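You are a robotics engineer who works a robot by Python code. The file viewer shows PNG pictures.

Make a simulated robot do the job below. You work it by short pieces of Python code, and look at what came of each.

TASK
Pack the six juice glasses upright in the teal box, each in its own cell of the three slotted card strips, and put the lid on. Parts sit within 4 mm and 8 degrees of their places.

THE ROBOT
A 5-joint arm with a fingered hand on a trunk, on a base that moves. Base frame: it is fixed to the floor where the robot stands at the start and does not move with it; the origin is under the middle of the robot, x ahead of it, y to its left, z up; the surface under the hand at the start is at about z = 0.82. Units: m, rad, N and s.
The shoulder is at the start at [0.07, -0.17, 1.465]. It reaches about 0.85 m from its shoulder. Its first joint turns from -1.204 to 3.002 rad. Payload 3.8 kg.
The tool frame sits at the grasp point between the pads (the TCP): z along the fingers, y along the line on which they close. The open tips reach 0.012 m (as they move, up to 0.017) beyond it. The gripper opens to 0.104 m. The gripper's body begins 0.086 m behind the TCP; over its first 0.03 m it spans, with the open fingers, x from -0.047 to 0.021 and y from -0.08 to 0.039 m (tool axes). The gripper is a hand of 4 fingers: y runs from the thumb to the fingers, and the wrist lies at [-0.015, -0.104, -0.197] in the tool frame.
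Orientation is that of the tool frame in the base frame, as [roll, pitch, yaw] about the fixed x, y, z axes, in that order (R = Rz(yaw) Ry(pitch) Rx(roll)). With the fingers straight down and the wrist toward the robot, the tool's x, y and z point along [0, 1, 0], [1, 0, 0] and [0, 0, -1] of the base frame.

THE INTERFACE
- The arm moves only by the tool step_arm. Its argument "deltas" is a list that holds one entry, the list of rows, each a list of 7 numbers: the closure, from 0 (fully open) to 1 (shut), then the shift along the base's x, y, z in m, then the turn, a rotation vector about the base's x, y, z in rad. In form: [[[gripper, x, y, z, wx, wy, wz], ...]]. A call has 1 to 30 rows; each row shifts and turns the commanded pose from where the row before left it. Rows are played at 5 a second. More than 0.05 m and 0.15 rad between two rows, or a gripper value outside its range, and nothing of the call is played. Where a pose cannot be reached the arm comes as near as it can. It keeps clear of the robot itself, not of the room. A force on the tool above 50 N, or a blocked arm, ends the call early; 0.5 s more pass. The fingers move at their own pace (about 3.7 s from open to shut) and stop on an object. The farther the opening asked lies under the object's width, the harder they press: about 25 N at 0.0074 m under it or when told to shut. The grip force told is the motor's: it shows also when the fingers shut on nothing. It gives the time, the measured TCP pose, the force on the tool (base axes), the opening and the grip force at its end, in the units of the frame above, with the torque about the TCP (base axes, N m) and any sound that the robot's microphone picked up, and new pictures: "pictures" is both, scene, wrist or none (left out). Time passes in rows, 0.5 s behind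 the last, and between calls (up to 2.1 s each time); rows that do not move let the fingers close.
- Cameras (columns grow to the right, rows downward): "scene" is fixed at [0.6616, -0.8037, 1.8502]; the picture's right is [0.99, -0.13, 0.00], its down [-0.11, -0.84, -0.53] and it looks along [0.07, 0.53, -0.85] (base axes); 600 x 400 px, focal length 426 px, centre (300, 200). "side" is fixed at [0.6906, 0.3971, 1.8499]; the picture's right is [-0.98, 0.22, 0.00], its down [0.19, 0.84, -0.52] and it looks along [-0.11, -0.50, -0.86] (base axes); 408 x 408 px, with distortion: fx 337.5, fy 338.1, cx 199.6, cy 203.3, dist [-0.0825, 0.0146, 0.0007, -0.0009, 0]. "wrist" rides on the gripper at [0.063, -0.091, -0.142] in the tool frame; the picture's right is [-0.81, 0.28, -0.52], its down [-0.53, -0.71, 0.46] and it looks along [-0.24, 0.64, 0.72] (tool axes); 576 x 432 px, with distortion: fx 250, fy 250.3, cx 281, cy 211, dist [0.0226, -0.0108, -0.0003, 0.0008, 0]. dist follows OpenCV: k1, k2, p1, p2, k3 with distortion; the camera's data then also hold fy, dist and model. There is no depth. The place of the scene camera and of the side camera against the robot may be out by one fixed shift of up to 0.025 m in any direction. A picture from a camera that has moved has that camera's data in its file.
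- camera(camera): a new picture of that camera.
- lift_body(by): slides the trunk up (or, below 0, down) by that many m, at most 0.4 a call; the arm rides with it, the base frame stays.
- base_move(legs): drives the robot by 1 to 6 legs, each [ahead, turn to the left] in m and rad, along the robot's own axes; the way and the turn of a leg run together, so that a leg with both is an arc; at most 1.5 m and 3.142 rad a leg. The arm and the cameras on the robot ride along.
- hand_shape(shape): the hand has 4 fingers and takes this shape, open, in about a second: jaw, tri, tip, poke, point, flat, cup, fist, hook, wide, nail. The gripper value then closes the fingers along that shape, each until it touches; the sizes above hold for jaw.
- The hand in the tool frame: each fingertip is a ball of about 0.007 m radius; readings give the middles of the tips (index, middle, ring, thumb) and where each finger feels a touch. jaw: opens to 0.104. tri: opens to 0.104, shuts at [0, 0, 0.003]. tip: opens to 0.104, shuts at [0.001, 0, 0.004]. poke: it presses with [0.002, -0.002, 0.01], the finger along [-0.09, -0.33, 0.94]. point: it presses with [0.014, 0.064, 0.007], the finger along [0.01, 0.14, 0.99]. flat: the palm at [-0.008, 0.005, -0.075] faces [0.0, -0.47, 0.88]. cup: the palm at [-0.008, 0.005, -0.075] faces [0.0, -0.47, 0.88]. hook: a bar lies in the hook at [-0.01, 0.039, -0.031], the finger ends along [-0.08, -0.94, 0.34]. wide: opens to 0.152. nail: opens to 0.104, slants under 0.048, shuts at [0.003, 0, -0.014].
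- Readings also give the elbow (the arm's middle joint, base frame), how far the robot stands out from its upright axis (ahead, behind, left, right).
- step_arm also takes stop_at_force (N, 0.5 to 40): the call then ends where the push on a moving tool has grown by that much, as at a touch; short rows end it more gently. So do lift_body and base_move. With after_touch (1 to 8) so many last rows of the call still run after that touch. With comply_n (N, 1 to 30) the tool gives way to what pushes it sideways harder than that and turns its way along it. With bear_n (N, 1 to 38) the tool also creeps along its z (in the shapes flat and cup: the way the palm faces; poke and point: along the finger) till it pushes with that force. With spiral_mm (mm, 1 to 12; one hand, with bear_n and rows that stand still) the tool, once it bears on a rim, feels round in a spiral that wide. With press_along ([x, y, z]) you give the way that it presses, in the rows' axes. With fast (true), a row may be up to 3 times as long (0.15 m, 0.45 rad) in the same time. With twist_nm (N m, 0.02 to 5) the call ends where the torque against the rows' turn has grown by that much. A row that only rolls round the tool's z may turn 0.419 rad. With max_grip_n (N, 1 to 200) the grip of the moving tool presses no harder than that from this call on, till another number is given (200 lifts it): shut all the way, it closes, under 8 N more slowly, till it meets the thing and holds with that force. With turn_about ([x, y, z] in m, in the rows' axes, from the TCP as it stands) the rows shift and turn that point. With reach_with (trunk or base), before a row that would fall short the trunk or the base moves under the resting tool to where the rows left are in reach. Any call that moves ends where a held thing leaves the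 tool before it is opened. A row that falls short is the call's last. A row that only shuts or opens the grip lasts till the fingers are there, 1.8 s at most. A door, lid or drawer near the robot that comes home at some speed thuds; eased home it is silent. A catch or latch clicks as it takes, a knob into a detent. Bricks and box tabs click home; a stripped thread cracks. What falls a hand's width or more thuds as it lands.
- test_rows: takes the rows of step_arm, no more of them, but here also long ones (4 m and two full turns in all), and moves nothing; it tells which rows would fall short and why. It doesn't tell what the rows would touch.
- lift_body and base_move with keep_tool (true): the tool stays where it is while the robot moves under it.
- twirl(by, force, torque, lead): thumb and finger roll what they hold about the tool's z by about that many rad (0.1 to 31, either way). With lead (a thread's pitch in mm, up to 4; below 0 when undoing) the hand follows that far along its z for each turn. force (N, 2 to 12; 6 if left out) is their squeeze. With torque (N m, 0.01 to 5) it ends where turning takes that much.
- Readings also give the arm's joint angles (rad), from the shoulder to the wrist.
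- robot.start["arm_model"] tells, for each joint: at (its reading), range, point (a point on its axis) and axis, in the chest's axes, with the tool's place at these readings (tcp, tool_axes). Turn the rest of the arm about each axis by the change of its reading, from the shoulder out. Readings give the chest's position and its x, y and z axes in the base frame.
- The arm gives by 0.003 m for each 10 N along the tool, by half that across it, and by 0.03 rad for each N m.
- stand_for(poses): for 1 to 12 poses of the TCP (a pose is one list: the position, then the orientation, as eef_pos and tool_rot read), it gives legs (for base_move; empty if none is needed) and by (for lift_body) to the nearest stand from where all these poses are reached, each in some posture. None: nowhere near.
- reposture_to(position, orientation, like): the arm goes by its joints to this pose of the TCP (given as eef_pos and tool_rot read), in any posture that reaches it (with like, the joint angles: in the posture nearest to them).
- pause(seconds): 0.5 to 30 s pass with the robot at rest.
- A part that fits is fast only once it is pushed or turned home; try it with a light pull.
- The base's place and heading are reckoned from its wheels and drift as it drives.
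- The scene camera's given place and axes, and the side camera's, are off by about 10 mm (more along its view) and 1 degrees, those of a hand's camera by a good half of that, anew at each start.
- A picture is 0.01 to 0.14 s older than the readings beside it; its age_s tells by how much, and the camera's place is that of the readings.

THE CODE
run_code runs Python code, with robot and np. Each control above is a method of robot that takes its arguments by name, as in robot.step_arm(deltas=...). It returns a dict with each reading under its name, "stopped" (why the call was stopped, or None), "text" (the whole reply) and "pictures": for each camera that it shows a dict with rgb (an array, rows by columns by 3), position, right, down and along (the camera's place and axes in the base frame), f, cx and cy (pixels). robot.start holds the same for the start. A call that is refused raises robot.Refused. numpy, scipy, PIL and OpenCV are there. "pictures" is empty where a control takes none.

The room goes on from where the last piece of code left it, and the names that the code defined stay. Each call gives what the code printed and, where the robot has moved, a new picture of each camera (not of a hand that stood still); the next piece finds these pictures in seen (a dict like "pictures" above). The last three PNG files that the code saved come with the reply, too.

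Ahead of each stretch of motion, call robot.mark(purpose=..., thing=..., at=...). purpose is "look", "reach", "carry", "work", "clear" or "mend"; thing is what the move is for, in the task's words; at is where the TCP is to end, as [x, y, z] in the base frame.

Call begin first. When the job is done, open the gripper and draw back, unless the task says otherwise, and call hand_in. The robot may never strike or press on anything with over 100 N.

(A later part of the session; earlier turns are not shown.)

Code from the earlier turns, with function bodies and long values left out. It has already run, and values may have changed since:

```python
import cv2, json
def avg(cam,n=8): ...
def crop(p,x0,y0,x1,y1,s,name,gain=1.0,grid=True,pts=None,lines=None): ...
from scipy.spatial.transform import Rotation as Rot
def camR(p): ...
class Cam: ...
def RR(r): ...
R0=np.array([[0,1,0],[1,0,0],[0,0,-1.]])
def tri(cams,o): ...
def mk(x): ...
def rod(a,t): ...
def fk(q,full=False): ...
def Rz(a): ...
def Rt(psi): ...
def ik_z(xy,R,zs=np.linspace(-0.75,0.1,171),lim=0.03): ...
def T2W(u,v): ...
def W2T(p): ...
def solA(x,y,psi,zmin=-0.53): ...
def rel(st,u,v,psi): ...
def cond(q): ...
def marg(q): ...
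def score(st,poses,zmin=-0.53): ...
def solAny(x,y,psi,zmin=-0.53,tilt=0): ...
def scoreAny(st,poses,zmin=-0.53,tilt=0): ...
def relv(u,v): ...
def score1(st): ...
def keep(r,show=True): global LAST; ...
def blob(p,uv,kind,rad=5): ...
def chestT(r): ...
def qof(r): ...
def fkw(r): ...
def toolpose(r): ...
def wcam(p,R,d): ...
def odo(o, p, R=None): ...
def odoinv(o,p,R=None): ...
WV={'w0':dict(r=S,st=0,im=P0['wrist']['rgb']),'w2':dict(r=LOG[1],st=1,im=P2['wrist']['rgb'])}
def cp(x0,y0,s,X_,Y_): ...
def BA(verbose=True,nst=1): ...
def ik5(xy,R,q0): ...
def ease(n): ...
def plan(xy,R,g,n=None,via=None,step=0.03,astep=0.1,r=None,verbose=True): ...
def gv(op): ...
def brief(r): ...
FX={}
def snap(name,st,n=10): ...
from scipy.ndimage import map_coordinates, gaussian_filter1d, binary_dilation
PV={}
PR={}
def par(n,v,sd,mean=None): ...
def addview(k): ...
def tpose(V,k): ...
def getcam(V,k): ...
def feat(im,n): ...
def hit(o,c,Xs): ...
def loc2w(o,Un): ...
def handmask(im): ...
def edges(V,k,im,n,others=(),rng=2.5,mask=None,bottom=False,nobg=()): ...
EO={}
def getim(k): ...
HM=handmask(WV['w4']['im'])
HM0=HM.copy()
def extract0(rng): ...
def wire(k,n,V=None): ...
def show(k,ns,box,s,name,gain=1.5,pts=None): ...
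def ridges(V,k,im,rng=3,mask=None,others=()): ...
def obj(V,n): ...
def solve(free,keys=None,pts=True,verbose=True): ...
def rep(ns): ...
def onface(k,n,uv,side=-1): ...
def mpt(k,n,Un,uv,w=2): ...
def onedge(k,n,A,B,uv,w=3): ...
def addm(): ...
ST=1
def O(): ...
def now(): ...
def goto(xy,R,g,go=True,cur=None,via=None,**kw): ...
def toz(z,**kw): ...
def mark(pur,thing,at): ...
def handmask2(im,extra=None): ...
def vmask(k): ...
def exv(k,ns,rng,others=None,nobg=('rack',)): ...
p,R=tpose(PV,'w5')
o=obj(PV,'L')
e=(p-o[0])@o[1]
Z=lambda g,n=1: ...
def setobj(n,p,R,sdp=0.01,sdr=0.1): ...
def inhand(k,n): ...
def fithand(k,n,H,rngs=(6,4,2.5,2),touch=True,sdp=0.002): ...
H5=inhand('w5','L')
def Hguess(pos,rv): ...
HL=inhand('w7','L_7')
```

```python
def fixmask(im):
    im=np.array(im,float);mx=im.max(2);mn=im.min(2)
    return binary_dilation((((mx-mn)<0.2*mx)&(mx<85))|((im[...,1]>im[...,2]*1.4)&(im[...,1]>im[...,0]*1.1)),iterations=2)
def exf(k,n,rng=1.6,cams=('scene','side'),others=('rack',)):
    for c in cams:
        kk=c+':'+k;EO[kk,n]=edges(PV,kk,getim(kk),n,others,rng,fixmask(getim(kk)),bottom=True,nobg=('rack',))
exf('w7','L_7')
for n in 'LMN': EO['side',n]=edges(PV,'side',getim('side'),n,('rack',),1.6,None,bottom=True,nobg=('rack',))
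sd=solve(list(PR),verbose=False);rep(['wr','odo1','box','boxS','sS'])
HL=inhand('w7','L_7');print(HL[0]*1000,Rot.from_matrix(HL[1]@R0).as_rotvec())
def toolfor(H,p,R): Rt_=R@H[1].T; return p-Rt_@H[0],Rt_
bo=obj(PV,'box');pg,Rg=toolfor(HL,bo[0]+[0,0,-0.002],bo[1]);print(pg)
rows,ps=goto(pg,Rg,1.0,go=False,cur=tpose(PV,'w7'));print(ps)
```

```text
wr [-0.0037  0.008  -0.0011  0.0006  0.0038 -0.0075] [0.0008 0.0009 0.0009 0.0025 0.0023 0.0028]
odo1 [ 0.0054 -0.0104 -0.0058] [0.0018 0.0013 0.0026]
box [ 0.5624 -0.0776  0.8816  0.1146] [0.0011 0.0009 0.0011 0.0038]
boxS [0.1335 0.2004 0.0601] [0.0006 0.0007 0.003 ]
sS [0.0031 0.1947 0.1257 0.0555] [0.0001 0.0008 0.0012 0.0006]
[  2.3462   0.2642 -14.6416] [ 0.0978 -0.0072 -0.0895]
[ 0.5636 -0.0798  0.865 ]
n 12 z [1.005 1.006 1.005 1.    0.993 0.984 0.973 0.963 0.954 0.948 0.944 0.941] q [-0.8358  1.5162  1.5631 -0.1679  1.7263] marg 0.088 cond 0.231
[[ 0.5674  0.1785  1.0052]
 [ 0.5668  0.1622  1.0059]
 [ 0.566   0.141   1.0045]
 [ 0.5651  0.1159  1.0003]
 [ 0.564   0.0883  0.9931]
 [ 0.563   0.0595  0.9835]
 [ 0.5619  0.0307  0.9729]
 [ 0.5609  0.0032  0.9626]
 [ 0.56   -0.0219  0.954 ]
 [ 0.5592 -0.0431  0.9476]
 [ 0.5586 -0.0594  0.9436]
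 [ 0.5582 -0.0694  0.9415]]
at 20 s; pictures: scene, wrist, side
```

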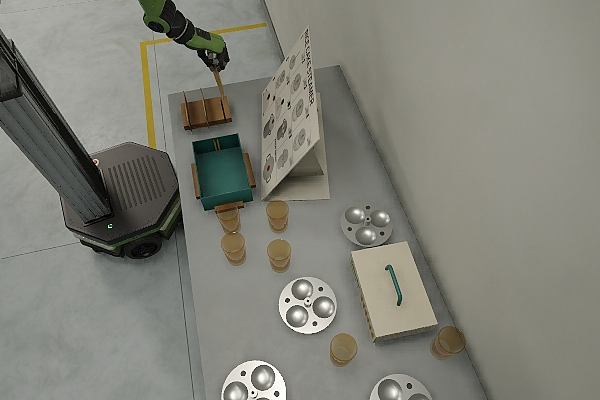

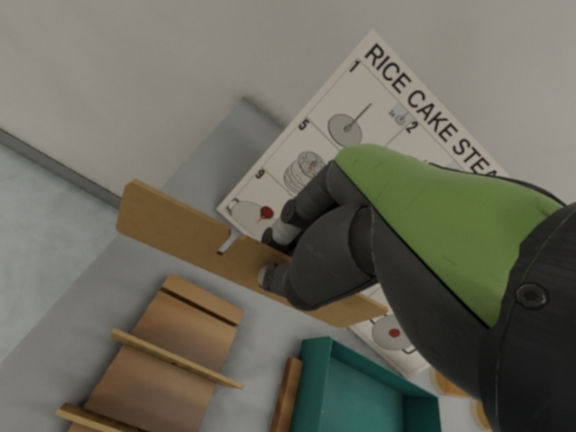

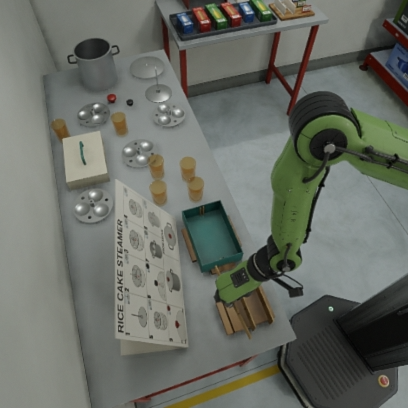

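```python
goto(pg,Rg,1.0,cur=tpose(PV,'w7'))
snap('w8',1,16);addview('w8')
H8=fithand('w8','L_8',HL,rngs=(4,2.5,2))
for rng in (3,2):
    exv('w8',['box','rim'],rng,others=['box','L_8'])
    exf('w8','L_8',others=())
    sd=solve(list(PR),verbose=False)
rep(['wr','odo1','box','boxS','sS','ew8','L_8'])
def relbox(n):
    bo=obj(PV,'box');o=obj(PV,n);print('in box',(o[0]-bo[0])@bo[1]*1000,Rot.from_matrix(bo[1].T@o[1]).as_rotvec(),'\n bottom ends',(loc2w(o,np.array([[0,1,-1.],[0,-1,-1]]))-bo[0])@bo[1]*1000)
relbox('L_8')
show('w8',['L_8','box'],(80,140,440,432),4,'a.png')
crop(WV['w8']['im'],80,140,440,432,4,'b.png',1.6)
crop(FX['w8']['scene'],180,110,260,215,11,'c.png',1.4)
```

```text
n 12 z [1.005 1.006 1.005 1.    0.993 0.984 0.973 0.963 0.954 0.948 0.944 0.941] q [-0.8358  1.5162  1.5631 -0.1679  1.7263] marg 0.088 cond 0.231
{'stopped': None, 'clock': 23.0, 'eef_pos': [0.5584, -0.0706, 0.9407], 'tool_rot': [3.047, -0.009, 1.602], 'force': [0.1, 0.3, -0.8], 'wrist_torque': [0.03, 0.02, 0.03], 'opening': 0.0, 'finger_force': 15.3, 'fingertips': [[0.01, 0.0031, 0.0043], [-0.009, 0.0059, 0.0041], [-0.0247, -0.0035, -0.0665], [-0.0006, -0.0086, 0.0029]], 'touch': [[0.0086, -0.0006, 0.004], [-0.0104, 0.0015, 0.0026], None, [0.0011, -0.003, 0.0033]], 'joint angles': [-0.838, 1.522, 0.0, 1.564, 0.0, -0.171, 1.73], "joints allow a turn about the tool's z of": [0.0, 0.0], 'trunk travel left (down, up)': [-0.825, 0.115], 'chest position': [0.0212, 0.3445, 1.3719]}
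err [-0.0112 -1.1645] [-0.0031  0.0021 -0.    ] z 0.9408530956292456
w8/L_8 n70 -0.03/0.09; cost 4.042656532739466
in hand [  2.0287   0.3327 -14.6519] rot [ 0.1055  0.0152 -0.1097] sd [0.0003 0.0004 0.0005 0.004  0.0059 0.0038]
wr [-0.003   0.0078 -0.0013 -0.0015  0.0065 -0.0057] [0.0006 0.0008 0.0008 0.0019 0.0018 0.0016]
odo1 [ 0.0068 -0.0099 -0.0053] [0.001  0.0009 0.0022]
box [ 0.5625 -0.0776  0.882   0.112 ] [0.0009 0.0008 0.0009 0.003 ]
boxS [0.1336 0.2011 0.0602] [0.0005 0.0006 0.003 ]
sS [0.0032 0.195  0.1259 0.0559] [0.0001 0.0007 0.0011 0.0005]
ew8 [ 0.0003  0.0004 -0.0005  0.0003 -0.0002  0.    ] [0.0005 0.0004 0.0004 0.001  0.001  0.0009]
L_8 [ 0.5637 -0.078   0.9553  0.1332  0.019   0.0039] [0.0009 0.0008 0.0009 0.004  0.0045 0.0054]
in box [ 1.1563 -0.5243 73.2969] [0.0189 0.0041 0.0212] 
 bottom ends [[ -1.1422  97.986   19.2418]
 [  2.975  -96.9228  15.543 ]]
at 23 s; pictures: scene, wrist, side, a.png, b.png, c.png
```

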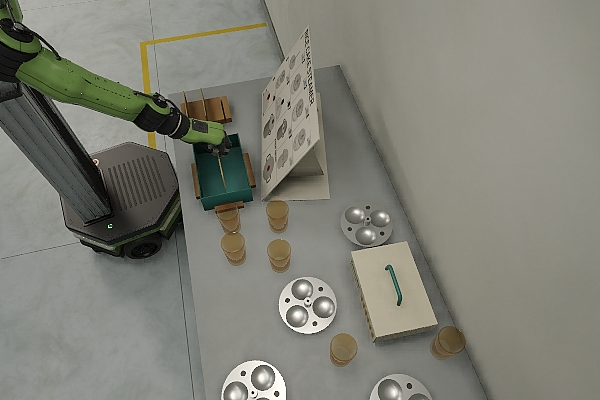

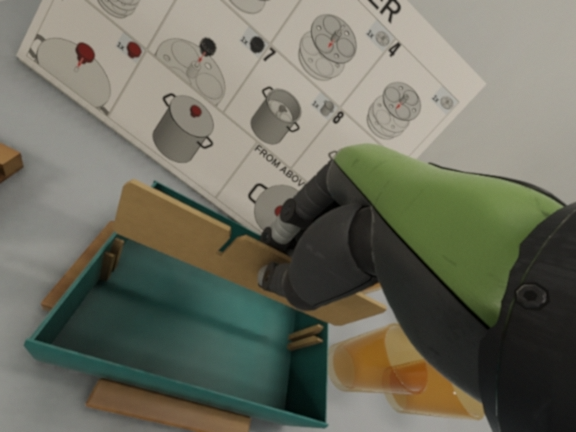

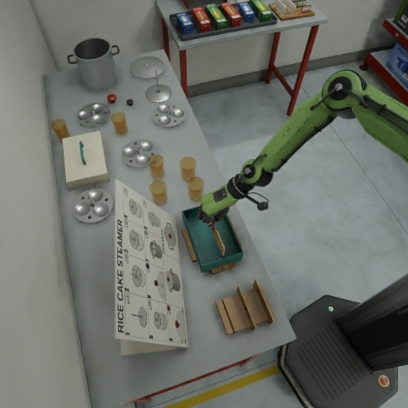

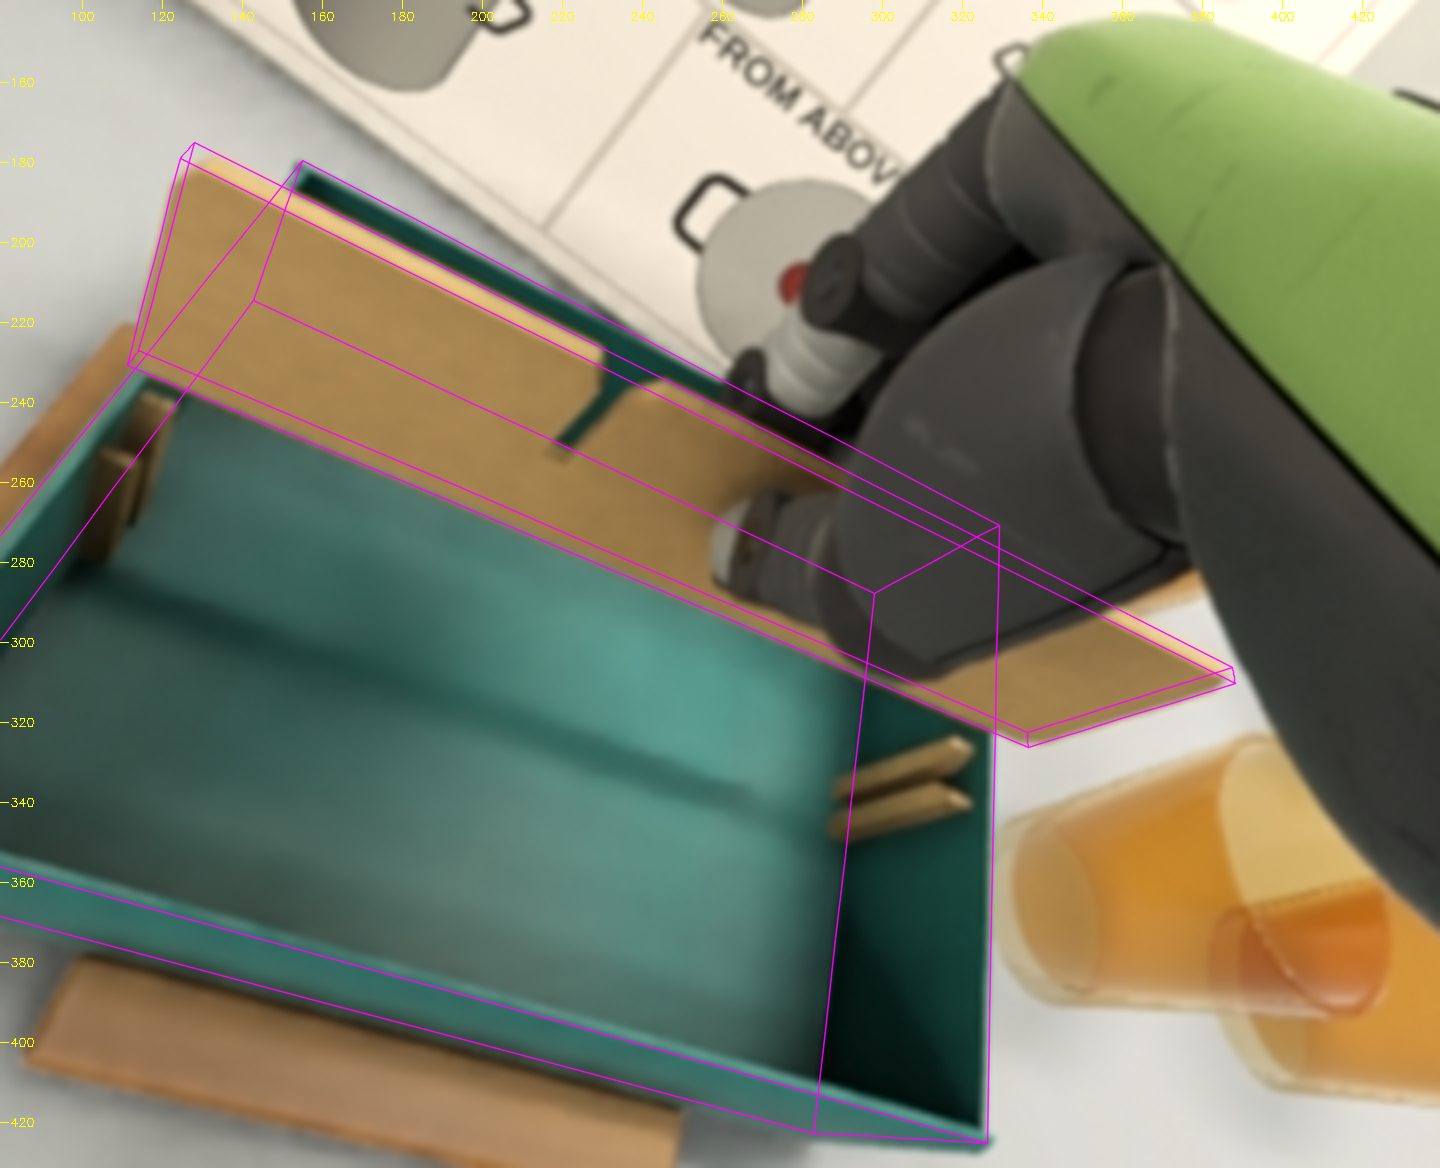

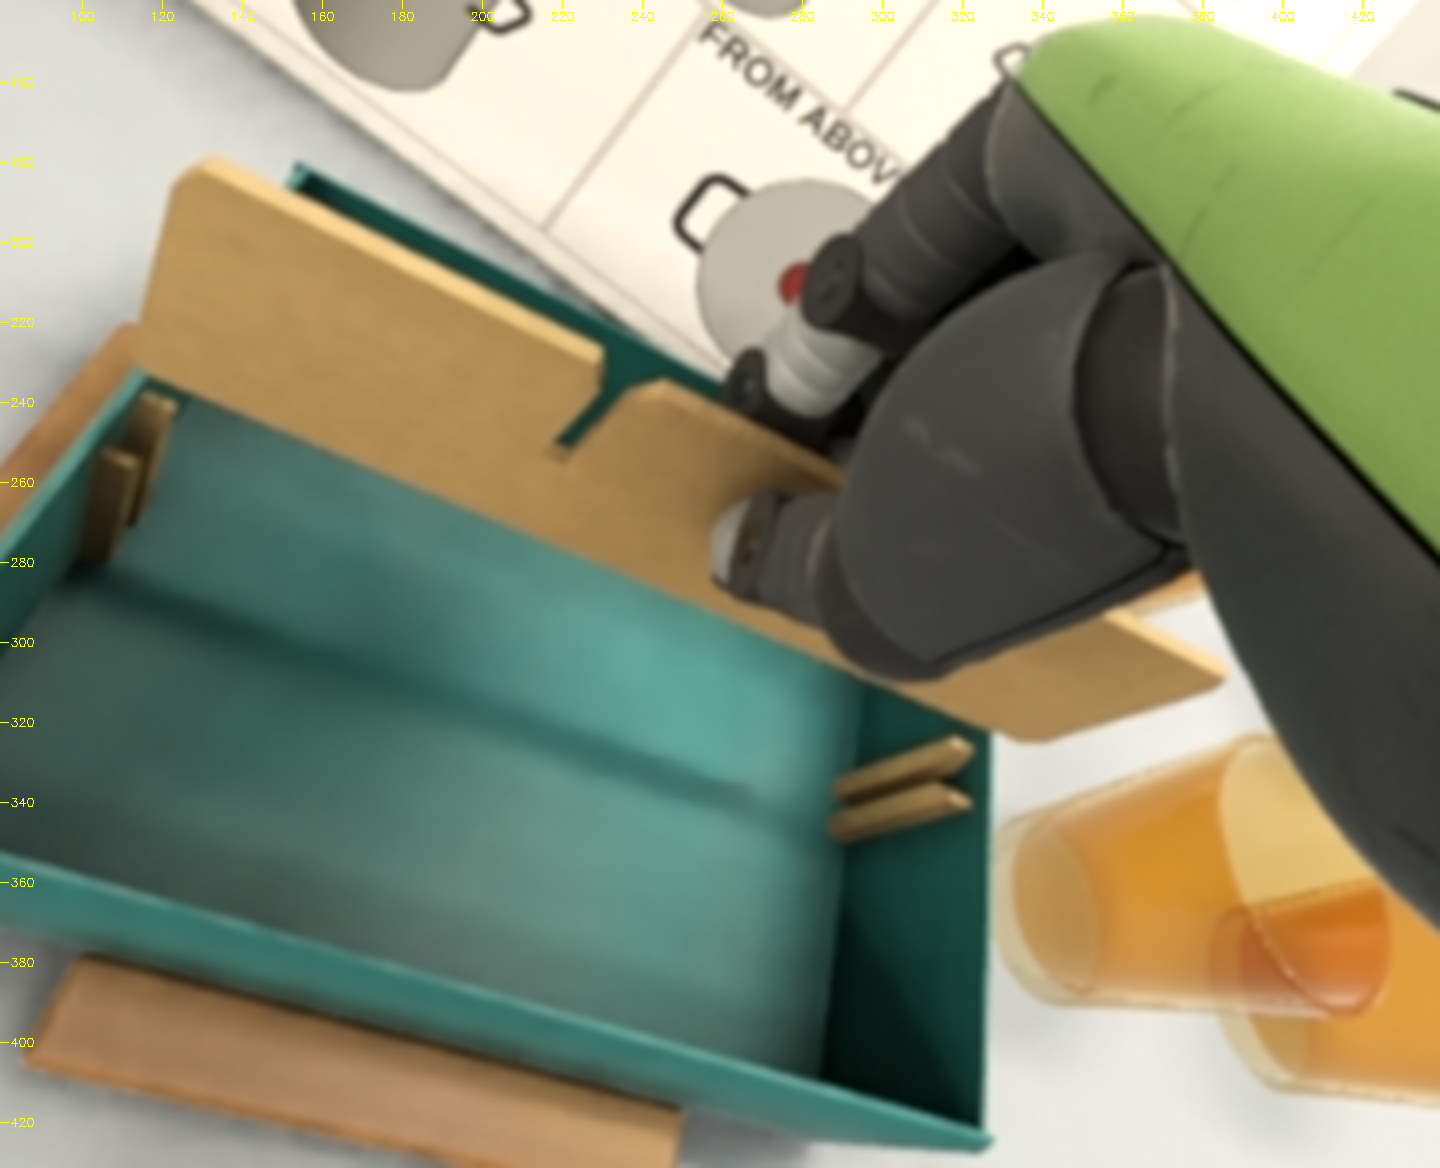

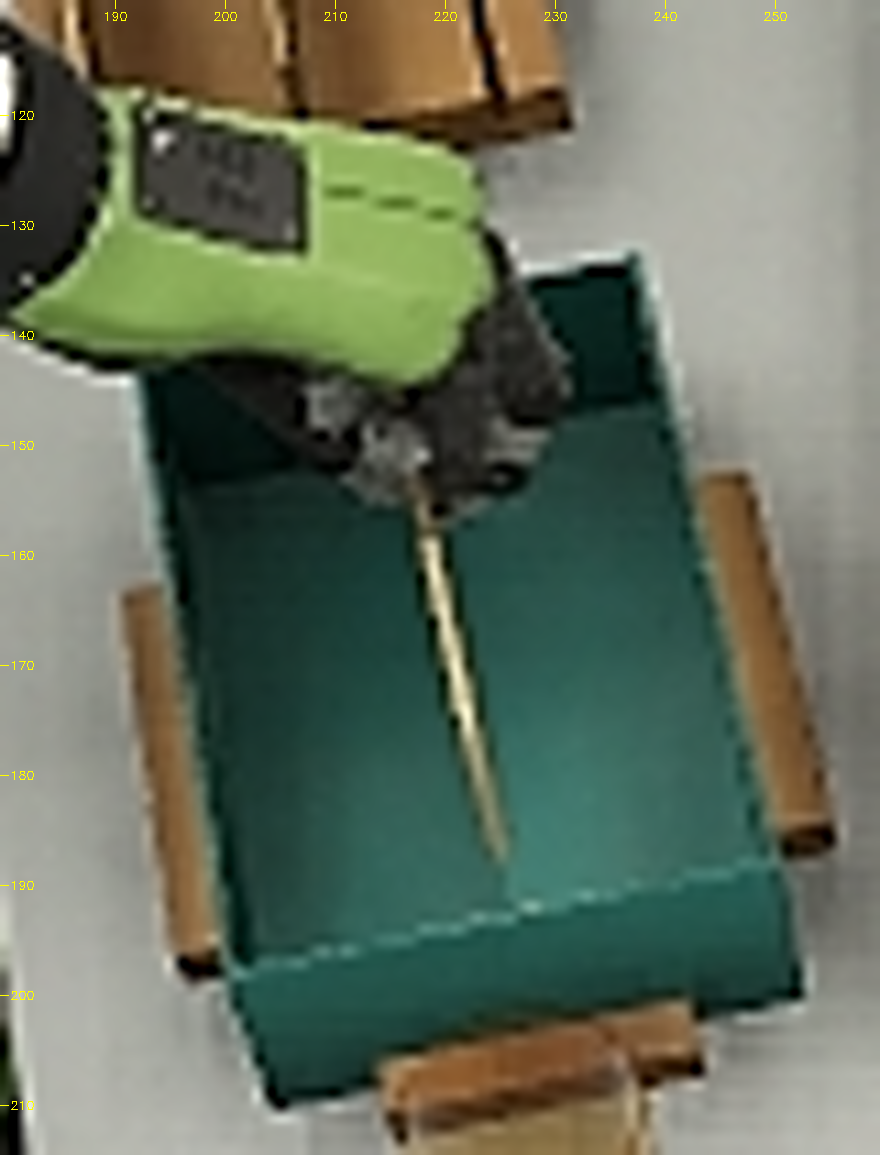

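```python
def inbox(k,uv,ax,val):
    c=getcam(PV,k);p,R,s=obj(PV,'box');a=(c.t-p)@R;d=c.ray(uv)@R;return (a+d*(val-a[ax])/d[ax])*1000
for a,b in [(146,391),(176,401),(104,449),(136,460),(972,747),(957,737),(970,802),(950,794)]: print(inbox('w8',cp(80,140,4,a,b),2,-0.005))
HL=inhand('w8','L_8');bo=obj(PV,'box');pg,Rg=toolfor(HL,bo[0]+[0,0,-0.002],bo[1])
goto(pg,Rg,1.0,cur=tpose(PV,'w8'))
toz(0.926)
def look(k,n,H,ns=('box','rim'),nb=14,fixed=True,extra=()):
    snap(k,ST,nb);addview(k);fithand(k,n,H,rngs=(4,2.5,2))
    for rng in (3,2):
        exv(k,list(ns),rng,others=[a for a in ns if a!='rim']+[n],nobg=())
        if fixed: exf(k,n,others=())
        solve([n,'e'+k]+list(extra),[kk for kk in EO if kk[0].split(':')[-1]==k],False,rng==2)
    relbox(n);return inhand(k,n)
HL=look('w9','L_9',HL)
crop(WV['w9']['im'],80,160,420,380,4,'b.png',1.6)
```

```text
[ 6.1767 97.6034 -5.    ]
[ 6.6707 92.5153 -5.    ]
[-6.5424 97.1951 -5.    ]
[-6.2293 91.9841 -5.    ]
[  5.9854 -97.79    -5.    ]
[  6.7863 -93.0904  -5.    ]
[ -6.4842 -97.7703  -5.    ]
[ -6.5453 -91.8108  -5.    ]
n 2 z [0.94 0.94] q [-0.835   1.514   1.5868 -0.2225  1.7247] marg 0.315 cond 0.258
{'stopped': None, 'clock': 23.8, 'eef_pos': [0.5584, -0.069, 0.9396], 'tool_rot': [3.039, 0.009, 1.583], 'force': [0.1, 0.7, -0.3], 'wrist_torque': [-0.02, 0.0, 0.0], 'opening': 0.0, 'finger_force': 15.7, 'fingertips': [[0.01, 0.0031, 0.0043], [-0.009, 0.0059, 0.0041], [-0.0247, -0.0035, -0.0665], [-0.0006, -0.0086, 0.0029]], 'touch': [[0.0091, -0.0012, 0.0033], [-0.0088, 0.0009, 0.0026], None, [0.0006, -0.0031, 0.0033]], 'joint angles': [-0.833, 1.513, 0.0, 1.585, 0.0, -0.218, 1.724], "joints allow a turn about the tool's z of": [0.0, -0.175], 'trunk travel left (down, up)': [-0.825, 0.115], 'chest position': [0.021, 0.3446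, 1.3719]}
err [0.518  0.5201] [ 0.0012 -0.0016  0.0018] z 0.9399647636432124
{'stopped': None, 'clock': 24.7, 'eef_pos': [0.5575, -0.0695, 0.9264], 'tool_rot': [3.039, 0.009, 1.583], 'force': [0.5, 0.0, 0.5], 'wrist_torque': [0.0, 0.0, -0.01], 'opening': 0.0, 'finger_force': 14.8, 'fingertips': [[0.0114, 0.0014, 0.005], [-0.009, 0.0059, 0.0041], [-0.0247, -0.0035, -0.0665], [-0.0006, -0.0086, 0.0029]], 'touch': [[0.0104, -0.0018, 0.0046], [-0.0106, 0.0013, 0.0035], None, [0.0014, -0.003, 0.003]], 'joint angles': [-0.833, 1.51, 0.0, 1.583, 0.0, -0.216, 1.721], 'trunk travel left (down, up)': [-0.811, 0.129], 'chest position': [0.0211, 0.3452, 1.3566]}
w9/L_9 n64 -0.05/0.11; cost 7.455410102563742
in hand [  2.5677  -0.7075 -14.4437] rot [ 0.0889  0.0232 -0.1752] sd [0.0004 0.0004 0.0006 0.0043 0.0068 0.004 ]
w9/L_9 n64 -0.04/0.09; w9/box n45 -0.05/0.19; w9/rim n25 0.02/0.12; scene:w9/L_9 n3 -0.89/0.89; side:w9/L_9 n14 -0.19/0.19; cost 21.460119693394454
in box [-0.3012  0.2563 58.1783] [ 0.0087 -0.0156  0.0729] 
 bottom ends [[ -6.5564  98.0023   3.0595]
 [  7.6667 -96.4592   1.4851]]
at 25 s; pictures: scene, wrist, side, b.png
```

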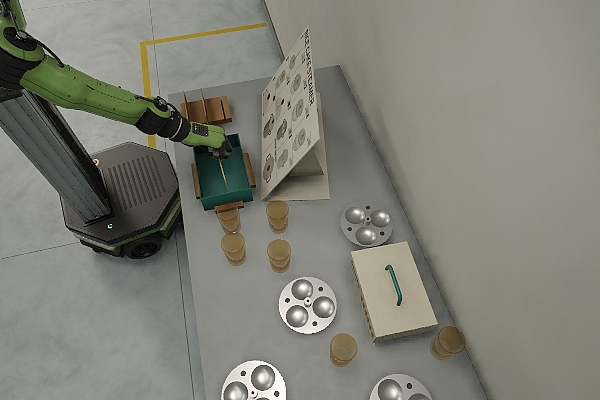

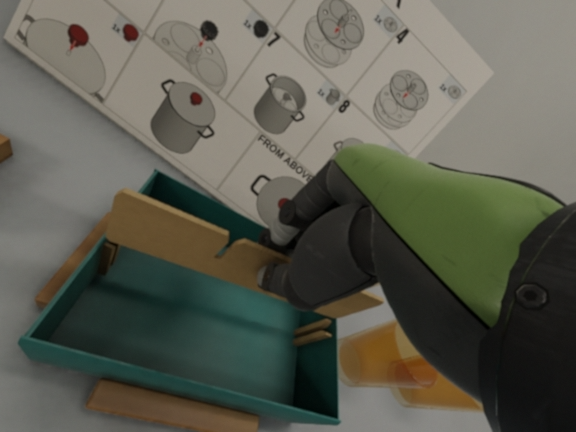

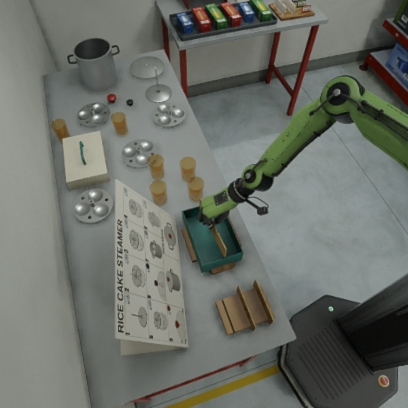

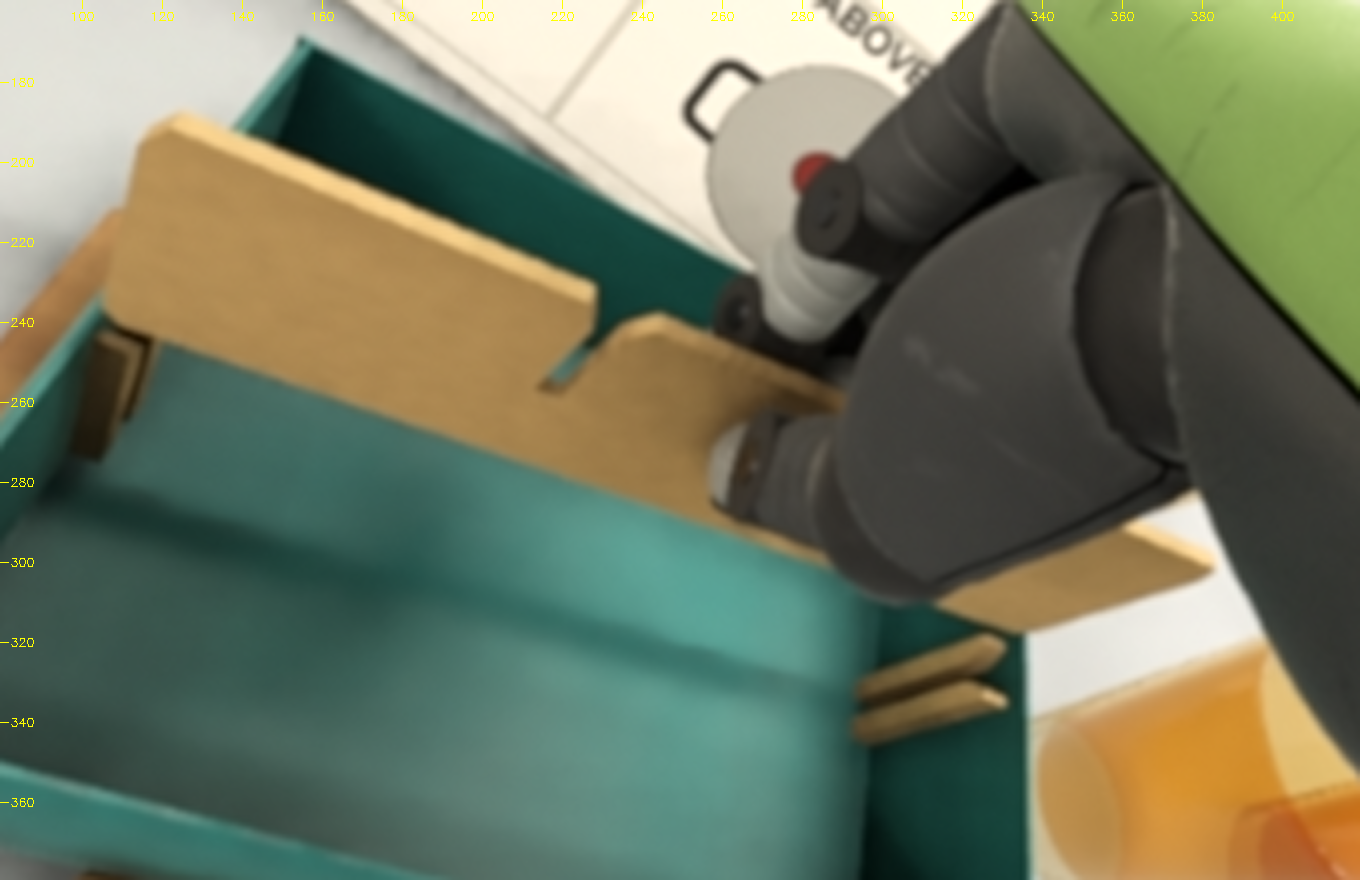

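```python
pg,Rg=toolfor(HL,bo[0]+[0,0,-0.002],bo[1]@Rz(-0.005))
goto(pg,Rg,1.0,cur=tpose(PV,'w9'))
HL=look('w10','L_10',HL)
def ends(n):
    bo=obj(PV,'box');return (loc2w(obj(PV,n),np.array([[0,1,-1.],[0,-1,-1]]))-bo[0])@bo[1]*1000
e=ends('L_10')
if np.abs(e[:,0]).max()<2.8 and abs(e[:,1].mean())<2:
    brief(robot.lift_body(by=-0.022,stop_at_force=3))
    HL=look('w11','L_11',HL)
    crop(WV['w11']['im'],80,160,420,380,4,'b.png',1.6)
else: crop(WV['w10']['im'],80,160,420,380,4,'b.png',1.6)
```

```text
n 2 z [0.925 0.926] q [-0.8734  1.5624  1.6201 -0.3078  1.8314] marg 0.279 cond 0.239
{'stopped': None, 'clock': 26.0, 'eef_pos': [0.5568, -0.0714, 0.9274], 'tool_rot': [3.051, 0.02, 1.5], 'force': [0.3, -0.2, -0.4], 'wrist_torque': [-0.01, -0.03, 0.02], 'opening': 0.0, 'finger_force': 14.8, 'fingertips': [[0.01, 0.0013, 0.0038], [-0.009, 0.0059, 0.0041], [-0.0247, -0.0035, -0.0665], [-0.0005, -0.008, 0.0033]], 'touch': [[0.0095, -0.0026, 0.0037], [-0.0101, 0.001, 0.0037], None, [0.0016, -0.004, 0.0024]], 'joint angles': [-0.873, 1.562, 0.0, 1.621, 0.0, -0.312, 1.834], "joints allow a turn about the tool's z of": [0.0, 0.0], 'trunk travel left (down, up)': [-0.811, 0.129], 'chest position': [0.0213, 0.345, 1.3568]}
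err [-0.8549 -0.7997] [-0.0007 -0.0009 -0.0047] z 0.9270528049215855
w10/L_10 n55 -0.05/0.11; cost 5.026442268136573
in hand [  1.9709  -2.3949 -14.4217] rot [ 0.0356  0.0337 -0.2298] sd [0.0004 0.0004 0.0007 0.0035 0.0059 0.0039]
w10/L_10 n55 -0.04/0.09; w10/box n53 -0.02/0.24; w10/rim n25 0.07/0.12; scene:w10/L_10 n5 -0.20/0.20; side:w10/L_10 n12 -0.09/0.09; cost 24.56430130624659
in box [-1.8596 -0.5531 60.3384] [ 0.0026 -0.0545  0.0464] 
 bottom ends [[ -3.3467  97.0524   4.6387]
 [  5.7059 -97.7245   4.3744]]
at 26 s; pictures: scene, wrist, side, b.png
```

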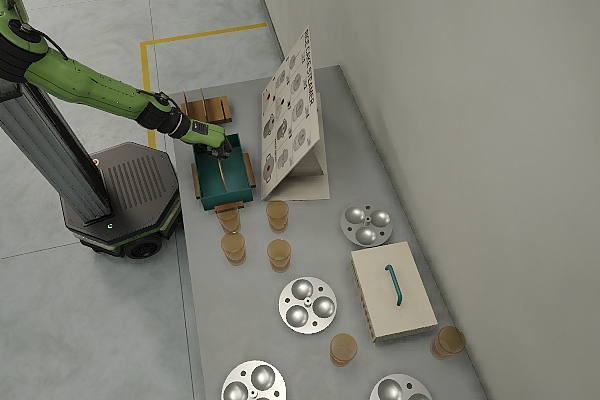

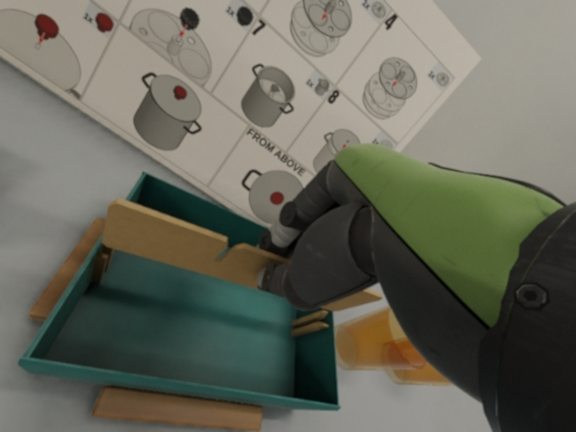

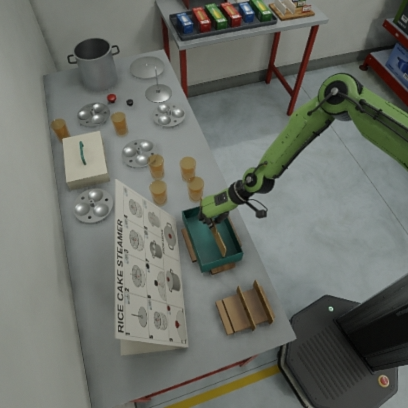

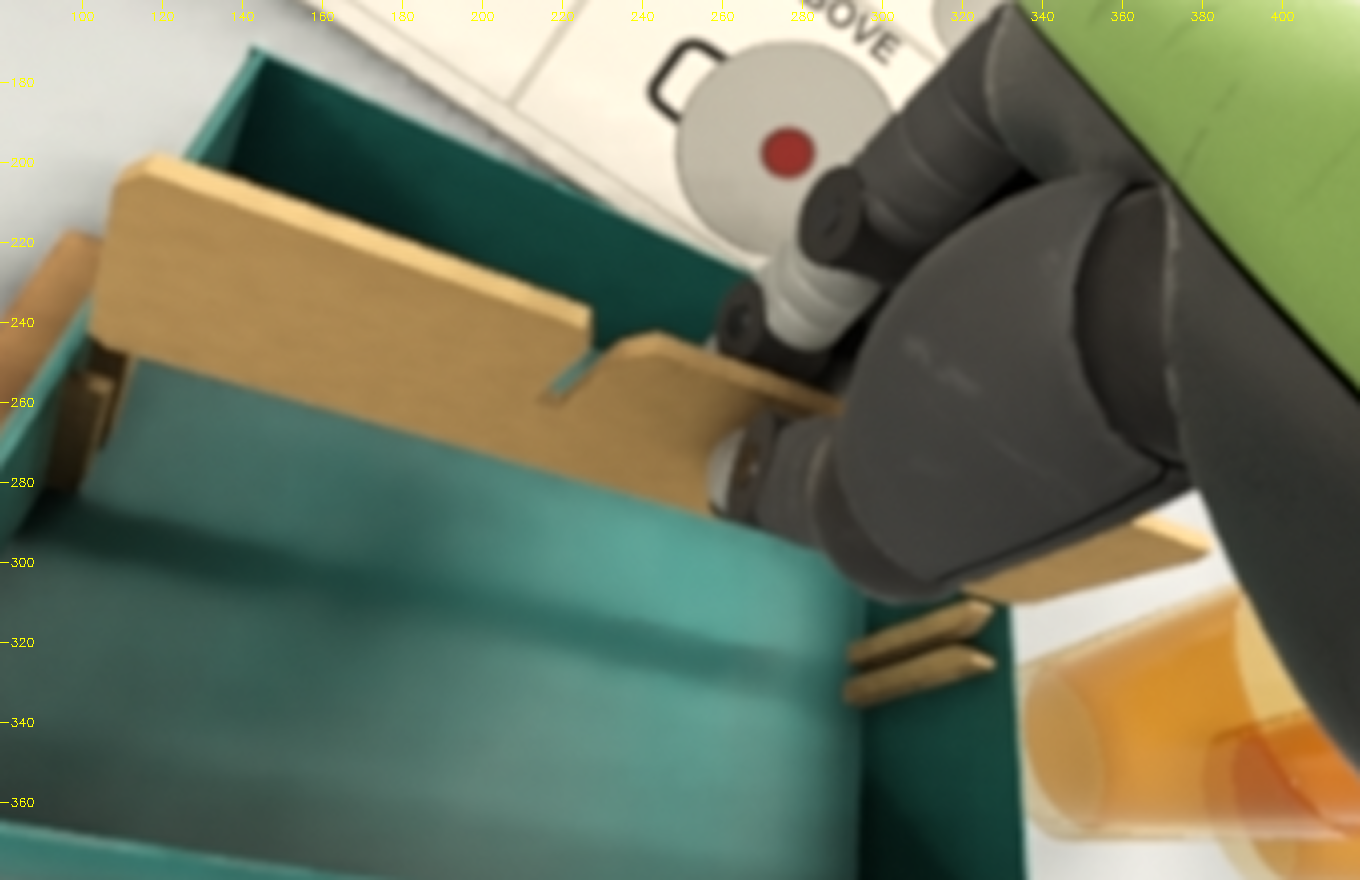

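```python
Rs=bo[1]@Rz(-0.035)@rod([0,1,0],0.015)
pg,Rg=toolfor(HL,bo[0]+bo[1]@[0.0003,0,0],Rs)
goto(pg,Rg,1.0,cur=tpose(PV,'w10'))
HL=look('w11','L_11',HL)
e=ends('L_11')
if -2.5<e[0,0]<4.2 and -4.2<e[1,0]<2.5 and abs(e[:,1].mean())<2:
    brief(robot.lift_body(by=-0.022,stop_at_force=4))
    HL=look('w12','L_12',HL)
    crop(WV['w12']['im'],80,160,420,380,4,'b.png',1.6)
else: crop(WV['w11']['im'],80,160,420,380,4,'b.png',1.6)
```

```text
n 2 z [0.928 0.926] q [-1.0195  1.7444  1.6265 -0.3626  2.0995] marg 0.132 cond 0.242
{'stopped': None, 'clock': 26.9, 'eef_pos': [0.5589, -0.0698, 0.9277], 'tool_rot': [3.113, 0.034, 1.423], 'force': [-1.0, -0.6, -1.1], 'wrist_torque': [-0.01, 0.01, 0.0], 'opening': 0.0, 'finger_force': 15.4, 'fingertips': [[0.01, 0.0013, 0.0038], [-0.009, 0.0059, 0.0041], [-0.0247, -0.0035, -0.0665], [-0.0005, -0.008, 0.0033]], 'touch': [[0.0087, -0.0028, 0.0042], [-0.0099, 0.0009, 0.0046], None, [0.001, -0.0041, 0.0039]], 'joint angles': [-1.007, 1.73, 0.0, 1.628, 0.0, -0.363, 2.082], "joints allow a turn about the tool's z of": [0.0, -0.175], 'trunk travel left (down, up)': [-0.811, 0.129], 'chest position': [0.0212, 0.3449, 1.3568]}
err [-0.0788 -0.1186] [ 0.0014 -0.0057  0.0018] z 0.9271285385161632
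w11/L_11 n48 -0.10/0.14; cost 4.228806337698181
in hand [  1.7002  -2.9697 -15.6261] rot [ 0.0335  0.0331 -0.2279] sd [0.0009 0.0004 0.0017 0.0035 0.0064 0.0063]
w11/L_11 n48 -0.10/0.13; w11/box n65 -0.09/0.26; scene:w11/L_11 n7 -0.26/0.26; side:w11/L_11 n9 -0.14/0.14; cost 24.38312553374381
in box [ 0.357  -0.4358 61.8178] [-0.0016  0.0032 -0.0364] 
 bottom ends [[  3.7248  96.9047   5.7376]
 [ -3.3694 -97.9533   6.0688]]
{'stopped': None, 'clock': 28.9, 'eef_pos': [0.5592, -0.0708, 0.9055], 'tool_rot': [3.113, 0.034, 1.424], 'force': [-0.7, -0.1, 0.6], 'wrist_torque': [-0.04, 0.04, 0.0], 'opening': 0.0, 'finger_force': 14.8, 'fingertips': [[0.0105, 0.0034, 0.0045], [-0.0079, 0.0068, 0.0035], [-0.0247, -0.0035, -0.0665], [0.001, -0.0075, 0.0029]], 'touch': [[0.0099, -0.0015, 0.0041], [-0.0084, 0.0025, 0.0049], None, [0.0014, -0.0016, 0.0024]], 'joint angles': [-1.007, 1.728, 0.0, 1.628, 0.0, -0.361, 2.079], 'trunk travel left (down, up)': [-0.789, 0.151], 'chest position': [0.0214, 0.3457, 1.3354]}
w12/L_12 n41 0.01/0.15; cost 2.8159987317754553
in hand [  1.1381  -2.7822 -16.9059] rot [ 0.0743  0.0732 -0.1473] sd [0.0016 0.0005 0.0009 0.004  0.0094 0.0303]
w12/L_12 n41 0.00/0.14; w12/box n58 -0.12/0.26; scene:w12/L_12 n2 -0.10/0.18; side:w12/L_12 n6 -0.19/0.34; cost 19.748441721079704
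in box [ 1.4277 -0.9211 38.8122] [ 0.0357  0.0526 -0.1204] 
 bottom ends [[ 10.4114  97.974  -13.8238]
 [-13.1791 -95.4774 -20.1559]]
at 29 s; pictures: scene, wrist, side, b.png
```

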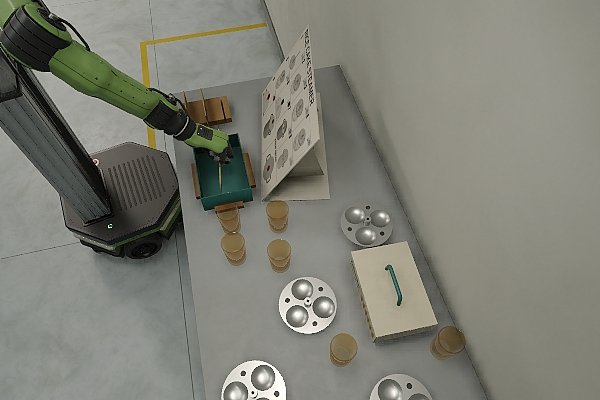

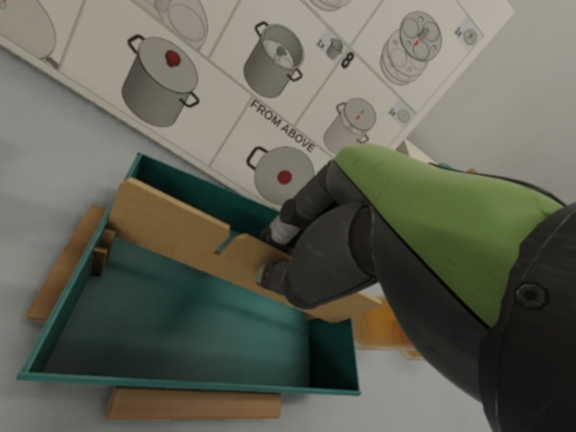

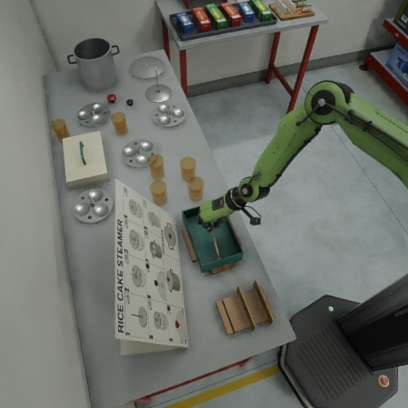

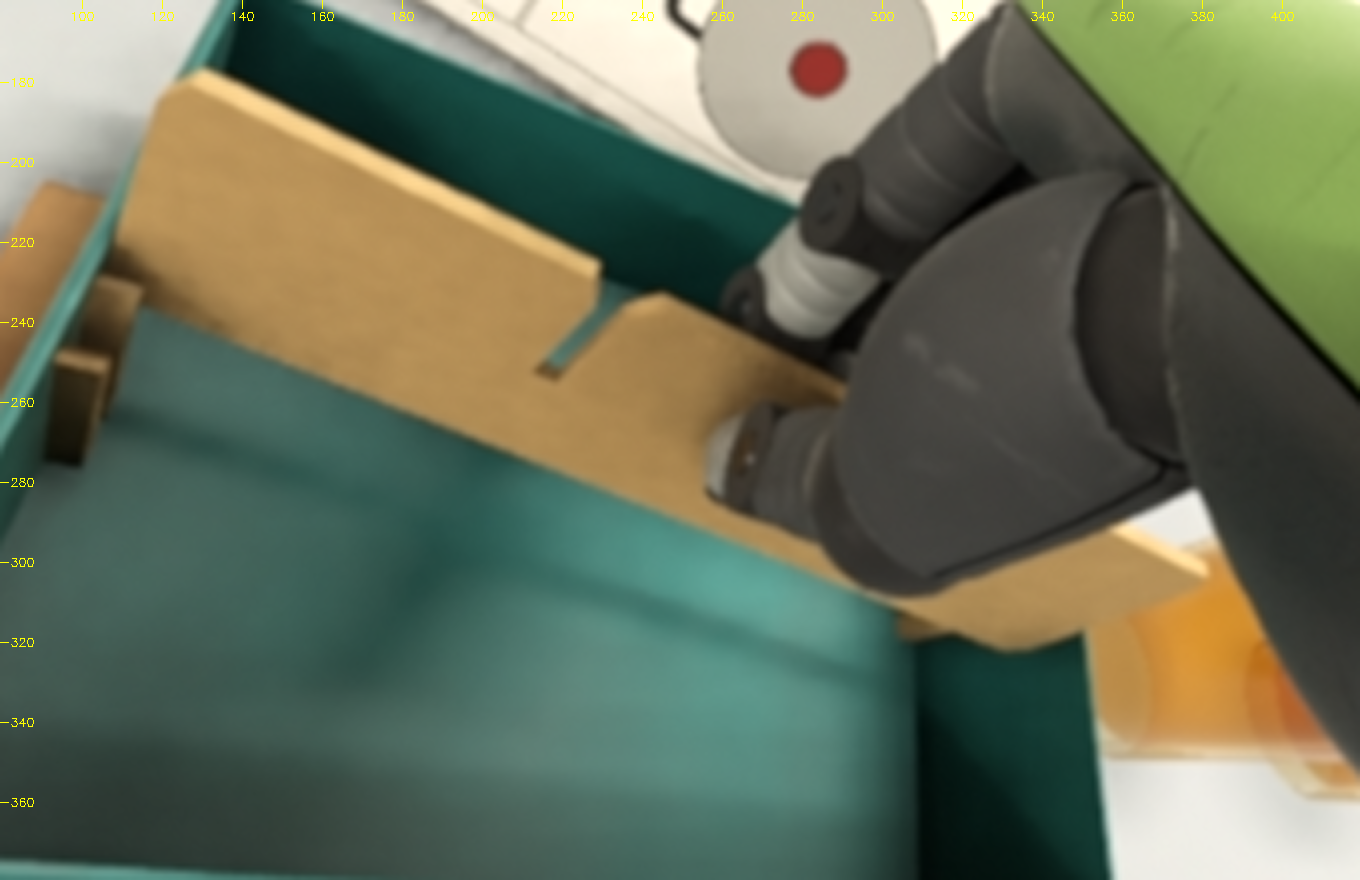

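```python
mark('mend','long slotted card strip',np.r_[PV['box'][:2],0.867])
def fit2(k,n,H,yaws=(0,),verbose=True):
    p,R=tpose(PV,k);m=vmask(k);best=None
    for dy in yaws:
      for dt in ((0,) if len(yaws)==1 else (-0.04,0,0.04)):
        D=Rot.from_rotvec([dt,0,dy]).as_matrix();c0=np.array([0,0,0.004])
        setobj(n,p+R@(c0+D@(H[0]-c0)),R@D@H[1],0.002)
        for rng in (5,3,2):
            EO[k,n]=edges(PV,k,getim(k),n,(),rng,m,bottom=True)
            if len(EO[k,n])>5: solve([n],[(k,n)],False,False)
        E=EO[k,n];e=((getcam(PV,k).proj(loc2w(obj(PV,n),E[:,:3]))-E[:,3:5])*E[:,5:7]).sum(1);sc=np.exp(-(e/0.5)**2).sum()
        if best is None or sc>best[0]: best=(sc,PV[n].copy(),PR[n],E)
    PV[n],PR[n],EO[k,n]=best[1:];H2=inhand(k,n)
    if verbose: print('t',WV[k]['r']['clock'],'score %.0f'%best[0],'in hand',H2[0]*1000,Rot.from_matrix(H2[1]@R0).as_rotvec())
    return H2
Y5=(-0.08,-0.04,0,0.04,0.08)
HL=fit2('w12','L_12',Hguess([0.002,0.0005,-0.0145],[0.09,0.03,-0.12]),Y5);relbox('L_12')
for i in range(6):
    r=keep(robot.pause(seconds=0.7),False);snap('wt',ST,6);addview('wt');HL=fit2('wt','L_t',HL,(-0.05,0,0.05));print('   ',r['finger_force'],r['fingertips'][:2],r['fingertips'][3])
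```

```text
t 28.9 score 50 in hand [  2.7093   0.0773 -16.3601] [ 0.1262  0.0503 -0.1416]
in box [ 3.8492 -0.5178 38.9851] [ 0.0268  0.0982 -0.1234] 
 bottom ends [[ 10.5837  98.0301 -14.629 ]
 [-13.6399 -95.4049 -18.6522]]
t 29.6 score 50 in hand [  2.5068  -0.1485 -16.7448] [ 0.1236  0.0522 -0.1433]
    14.6 [[0.0105, 0.0034, 0.0045], [-0.0079, 0.0068, 0.0035]] [0.001, -0.0075, 0.0029]
t 30.3 score 50 in hand [  2.4393  -0.2077 -16.8699] [ 0.1235  0.0533 -0.1437]
    14.9 [[0.0105, 0.0034, 0.0045], [-0.0079, 0.0068, 0.0035]] [0.001, -0.0075, 0.0029]
t 31.0 score 45 in hand [  3.2055  -1.1305 -16.3471] [ 0.0833 -0.0067 -0.1049]
    14.9 [[0.0094, 0.0028, 0.0042], [-0.0088, 0.0056, 0.0041]] [0.0013, -0.0078, 0.0026]
t 31.7 score 44 in hand [  3.1162  -0.6843 -16.1472] [ 0.1056 -0.0078 -0.1077]
    14.7 [[0.0104, 0.0025, 0.0042], [-0.0088, 0.0056, 0.0041]] [0.0013, -0.0078, 0.0026]
t 32.4 score 45 in hand [  3.3278  -0.606  -15.8388] [ 0.1048 -0.0091 -0.1142]
    14.5 [[0.009, 0.0027, 0.0037], [-0.0088, 0.0056, 0.0041]] [0.0013, -0.0078, 0.0026]
t 33.1 score 48 in hand [  3.3716   0.1765 -15.3474] [ 0.1083 -0.0349 -0.0641]
    14.8 [[0.0063, 0.0033, 0.0052], [-0.0088, 0.0056, 0.0041]] [-0.0002, -0.0063, 0.0031]
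at 33 s; pictures: scene, wrist, side
```

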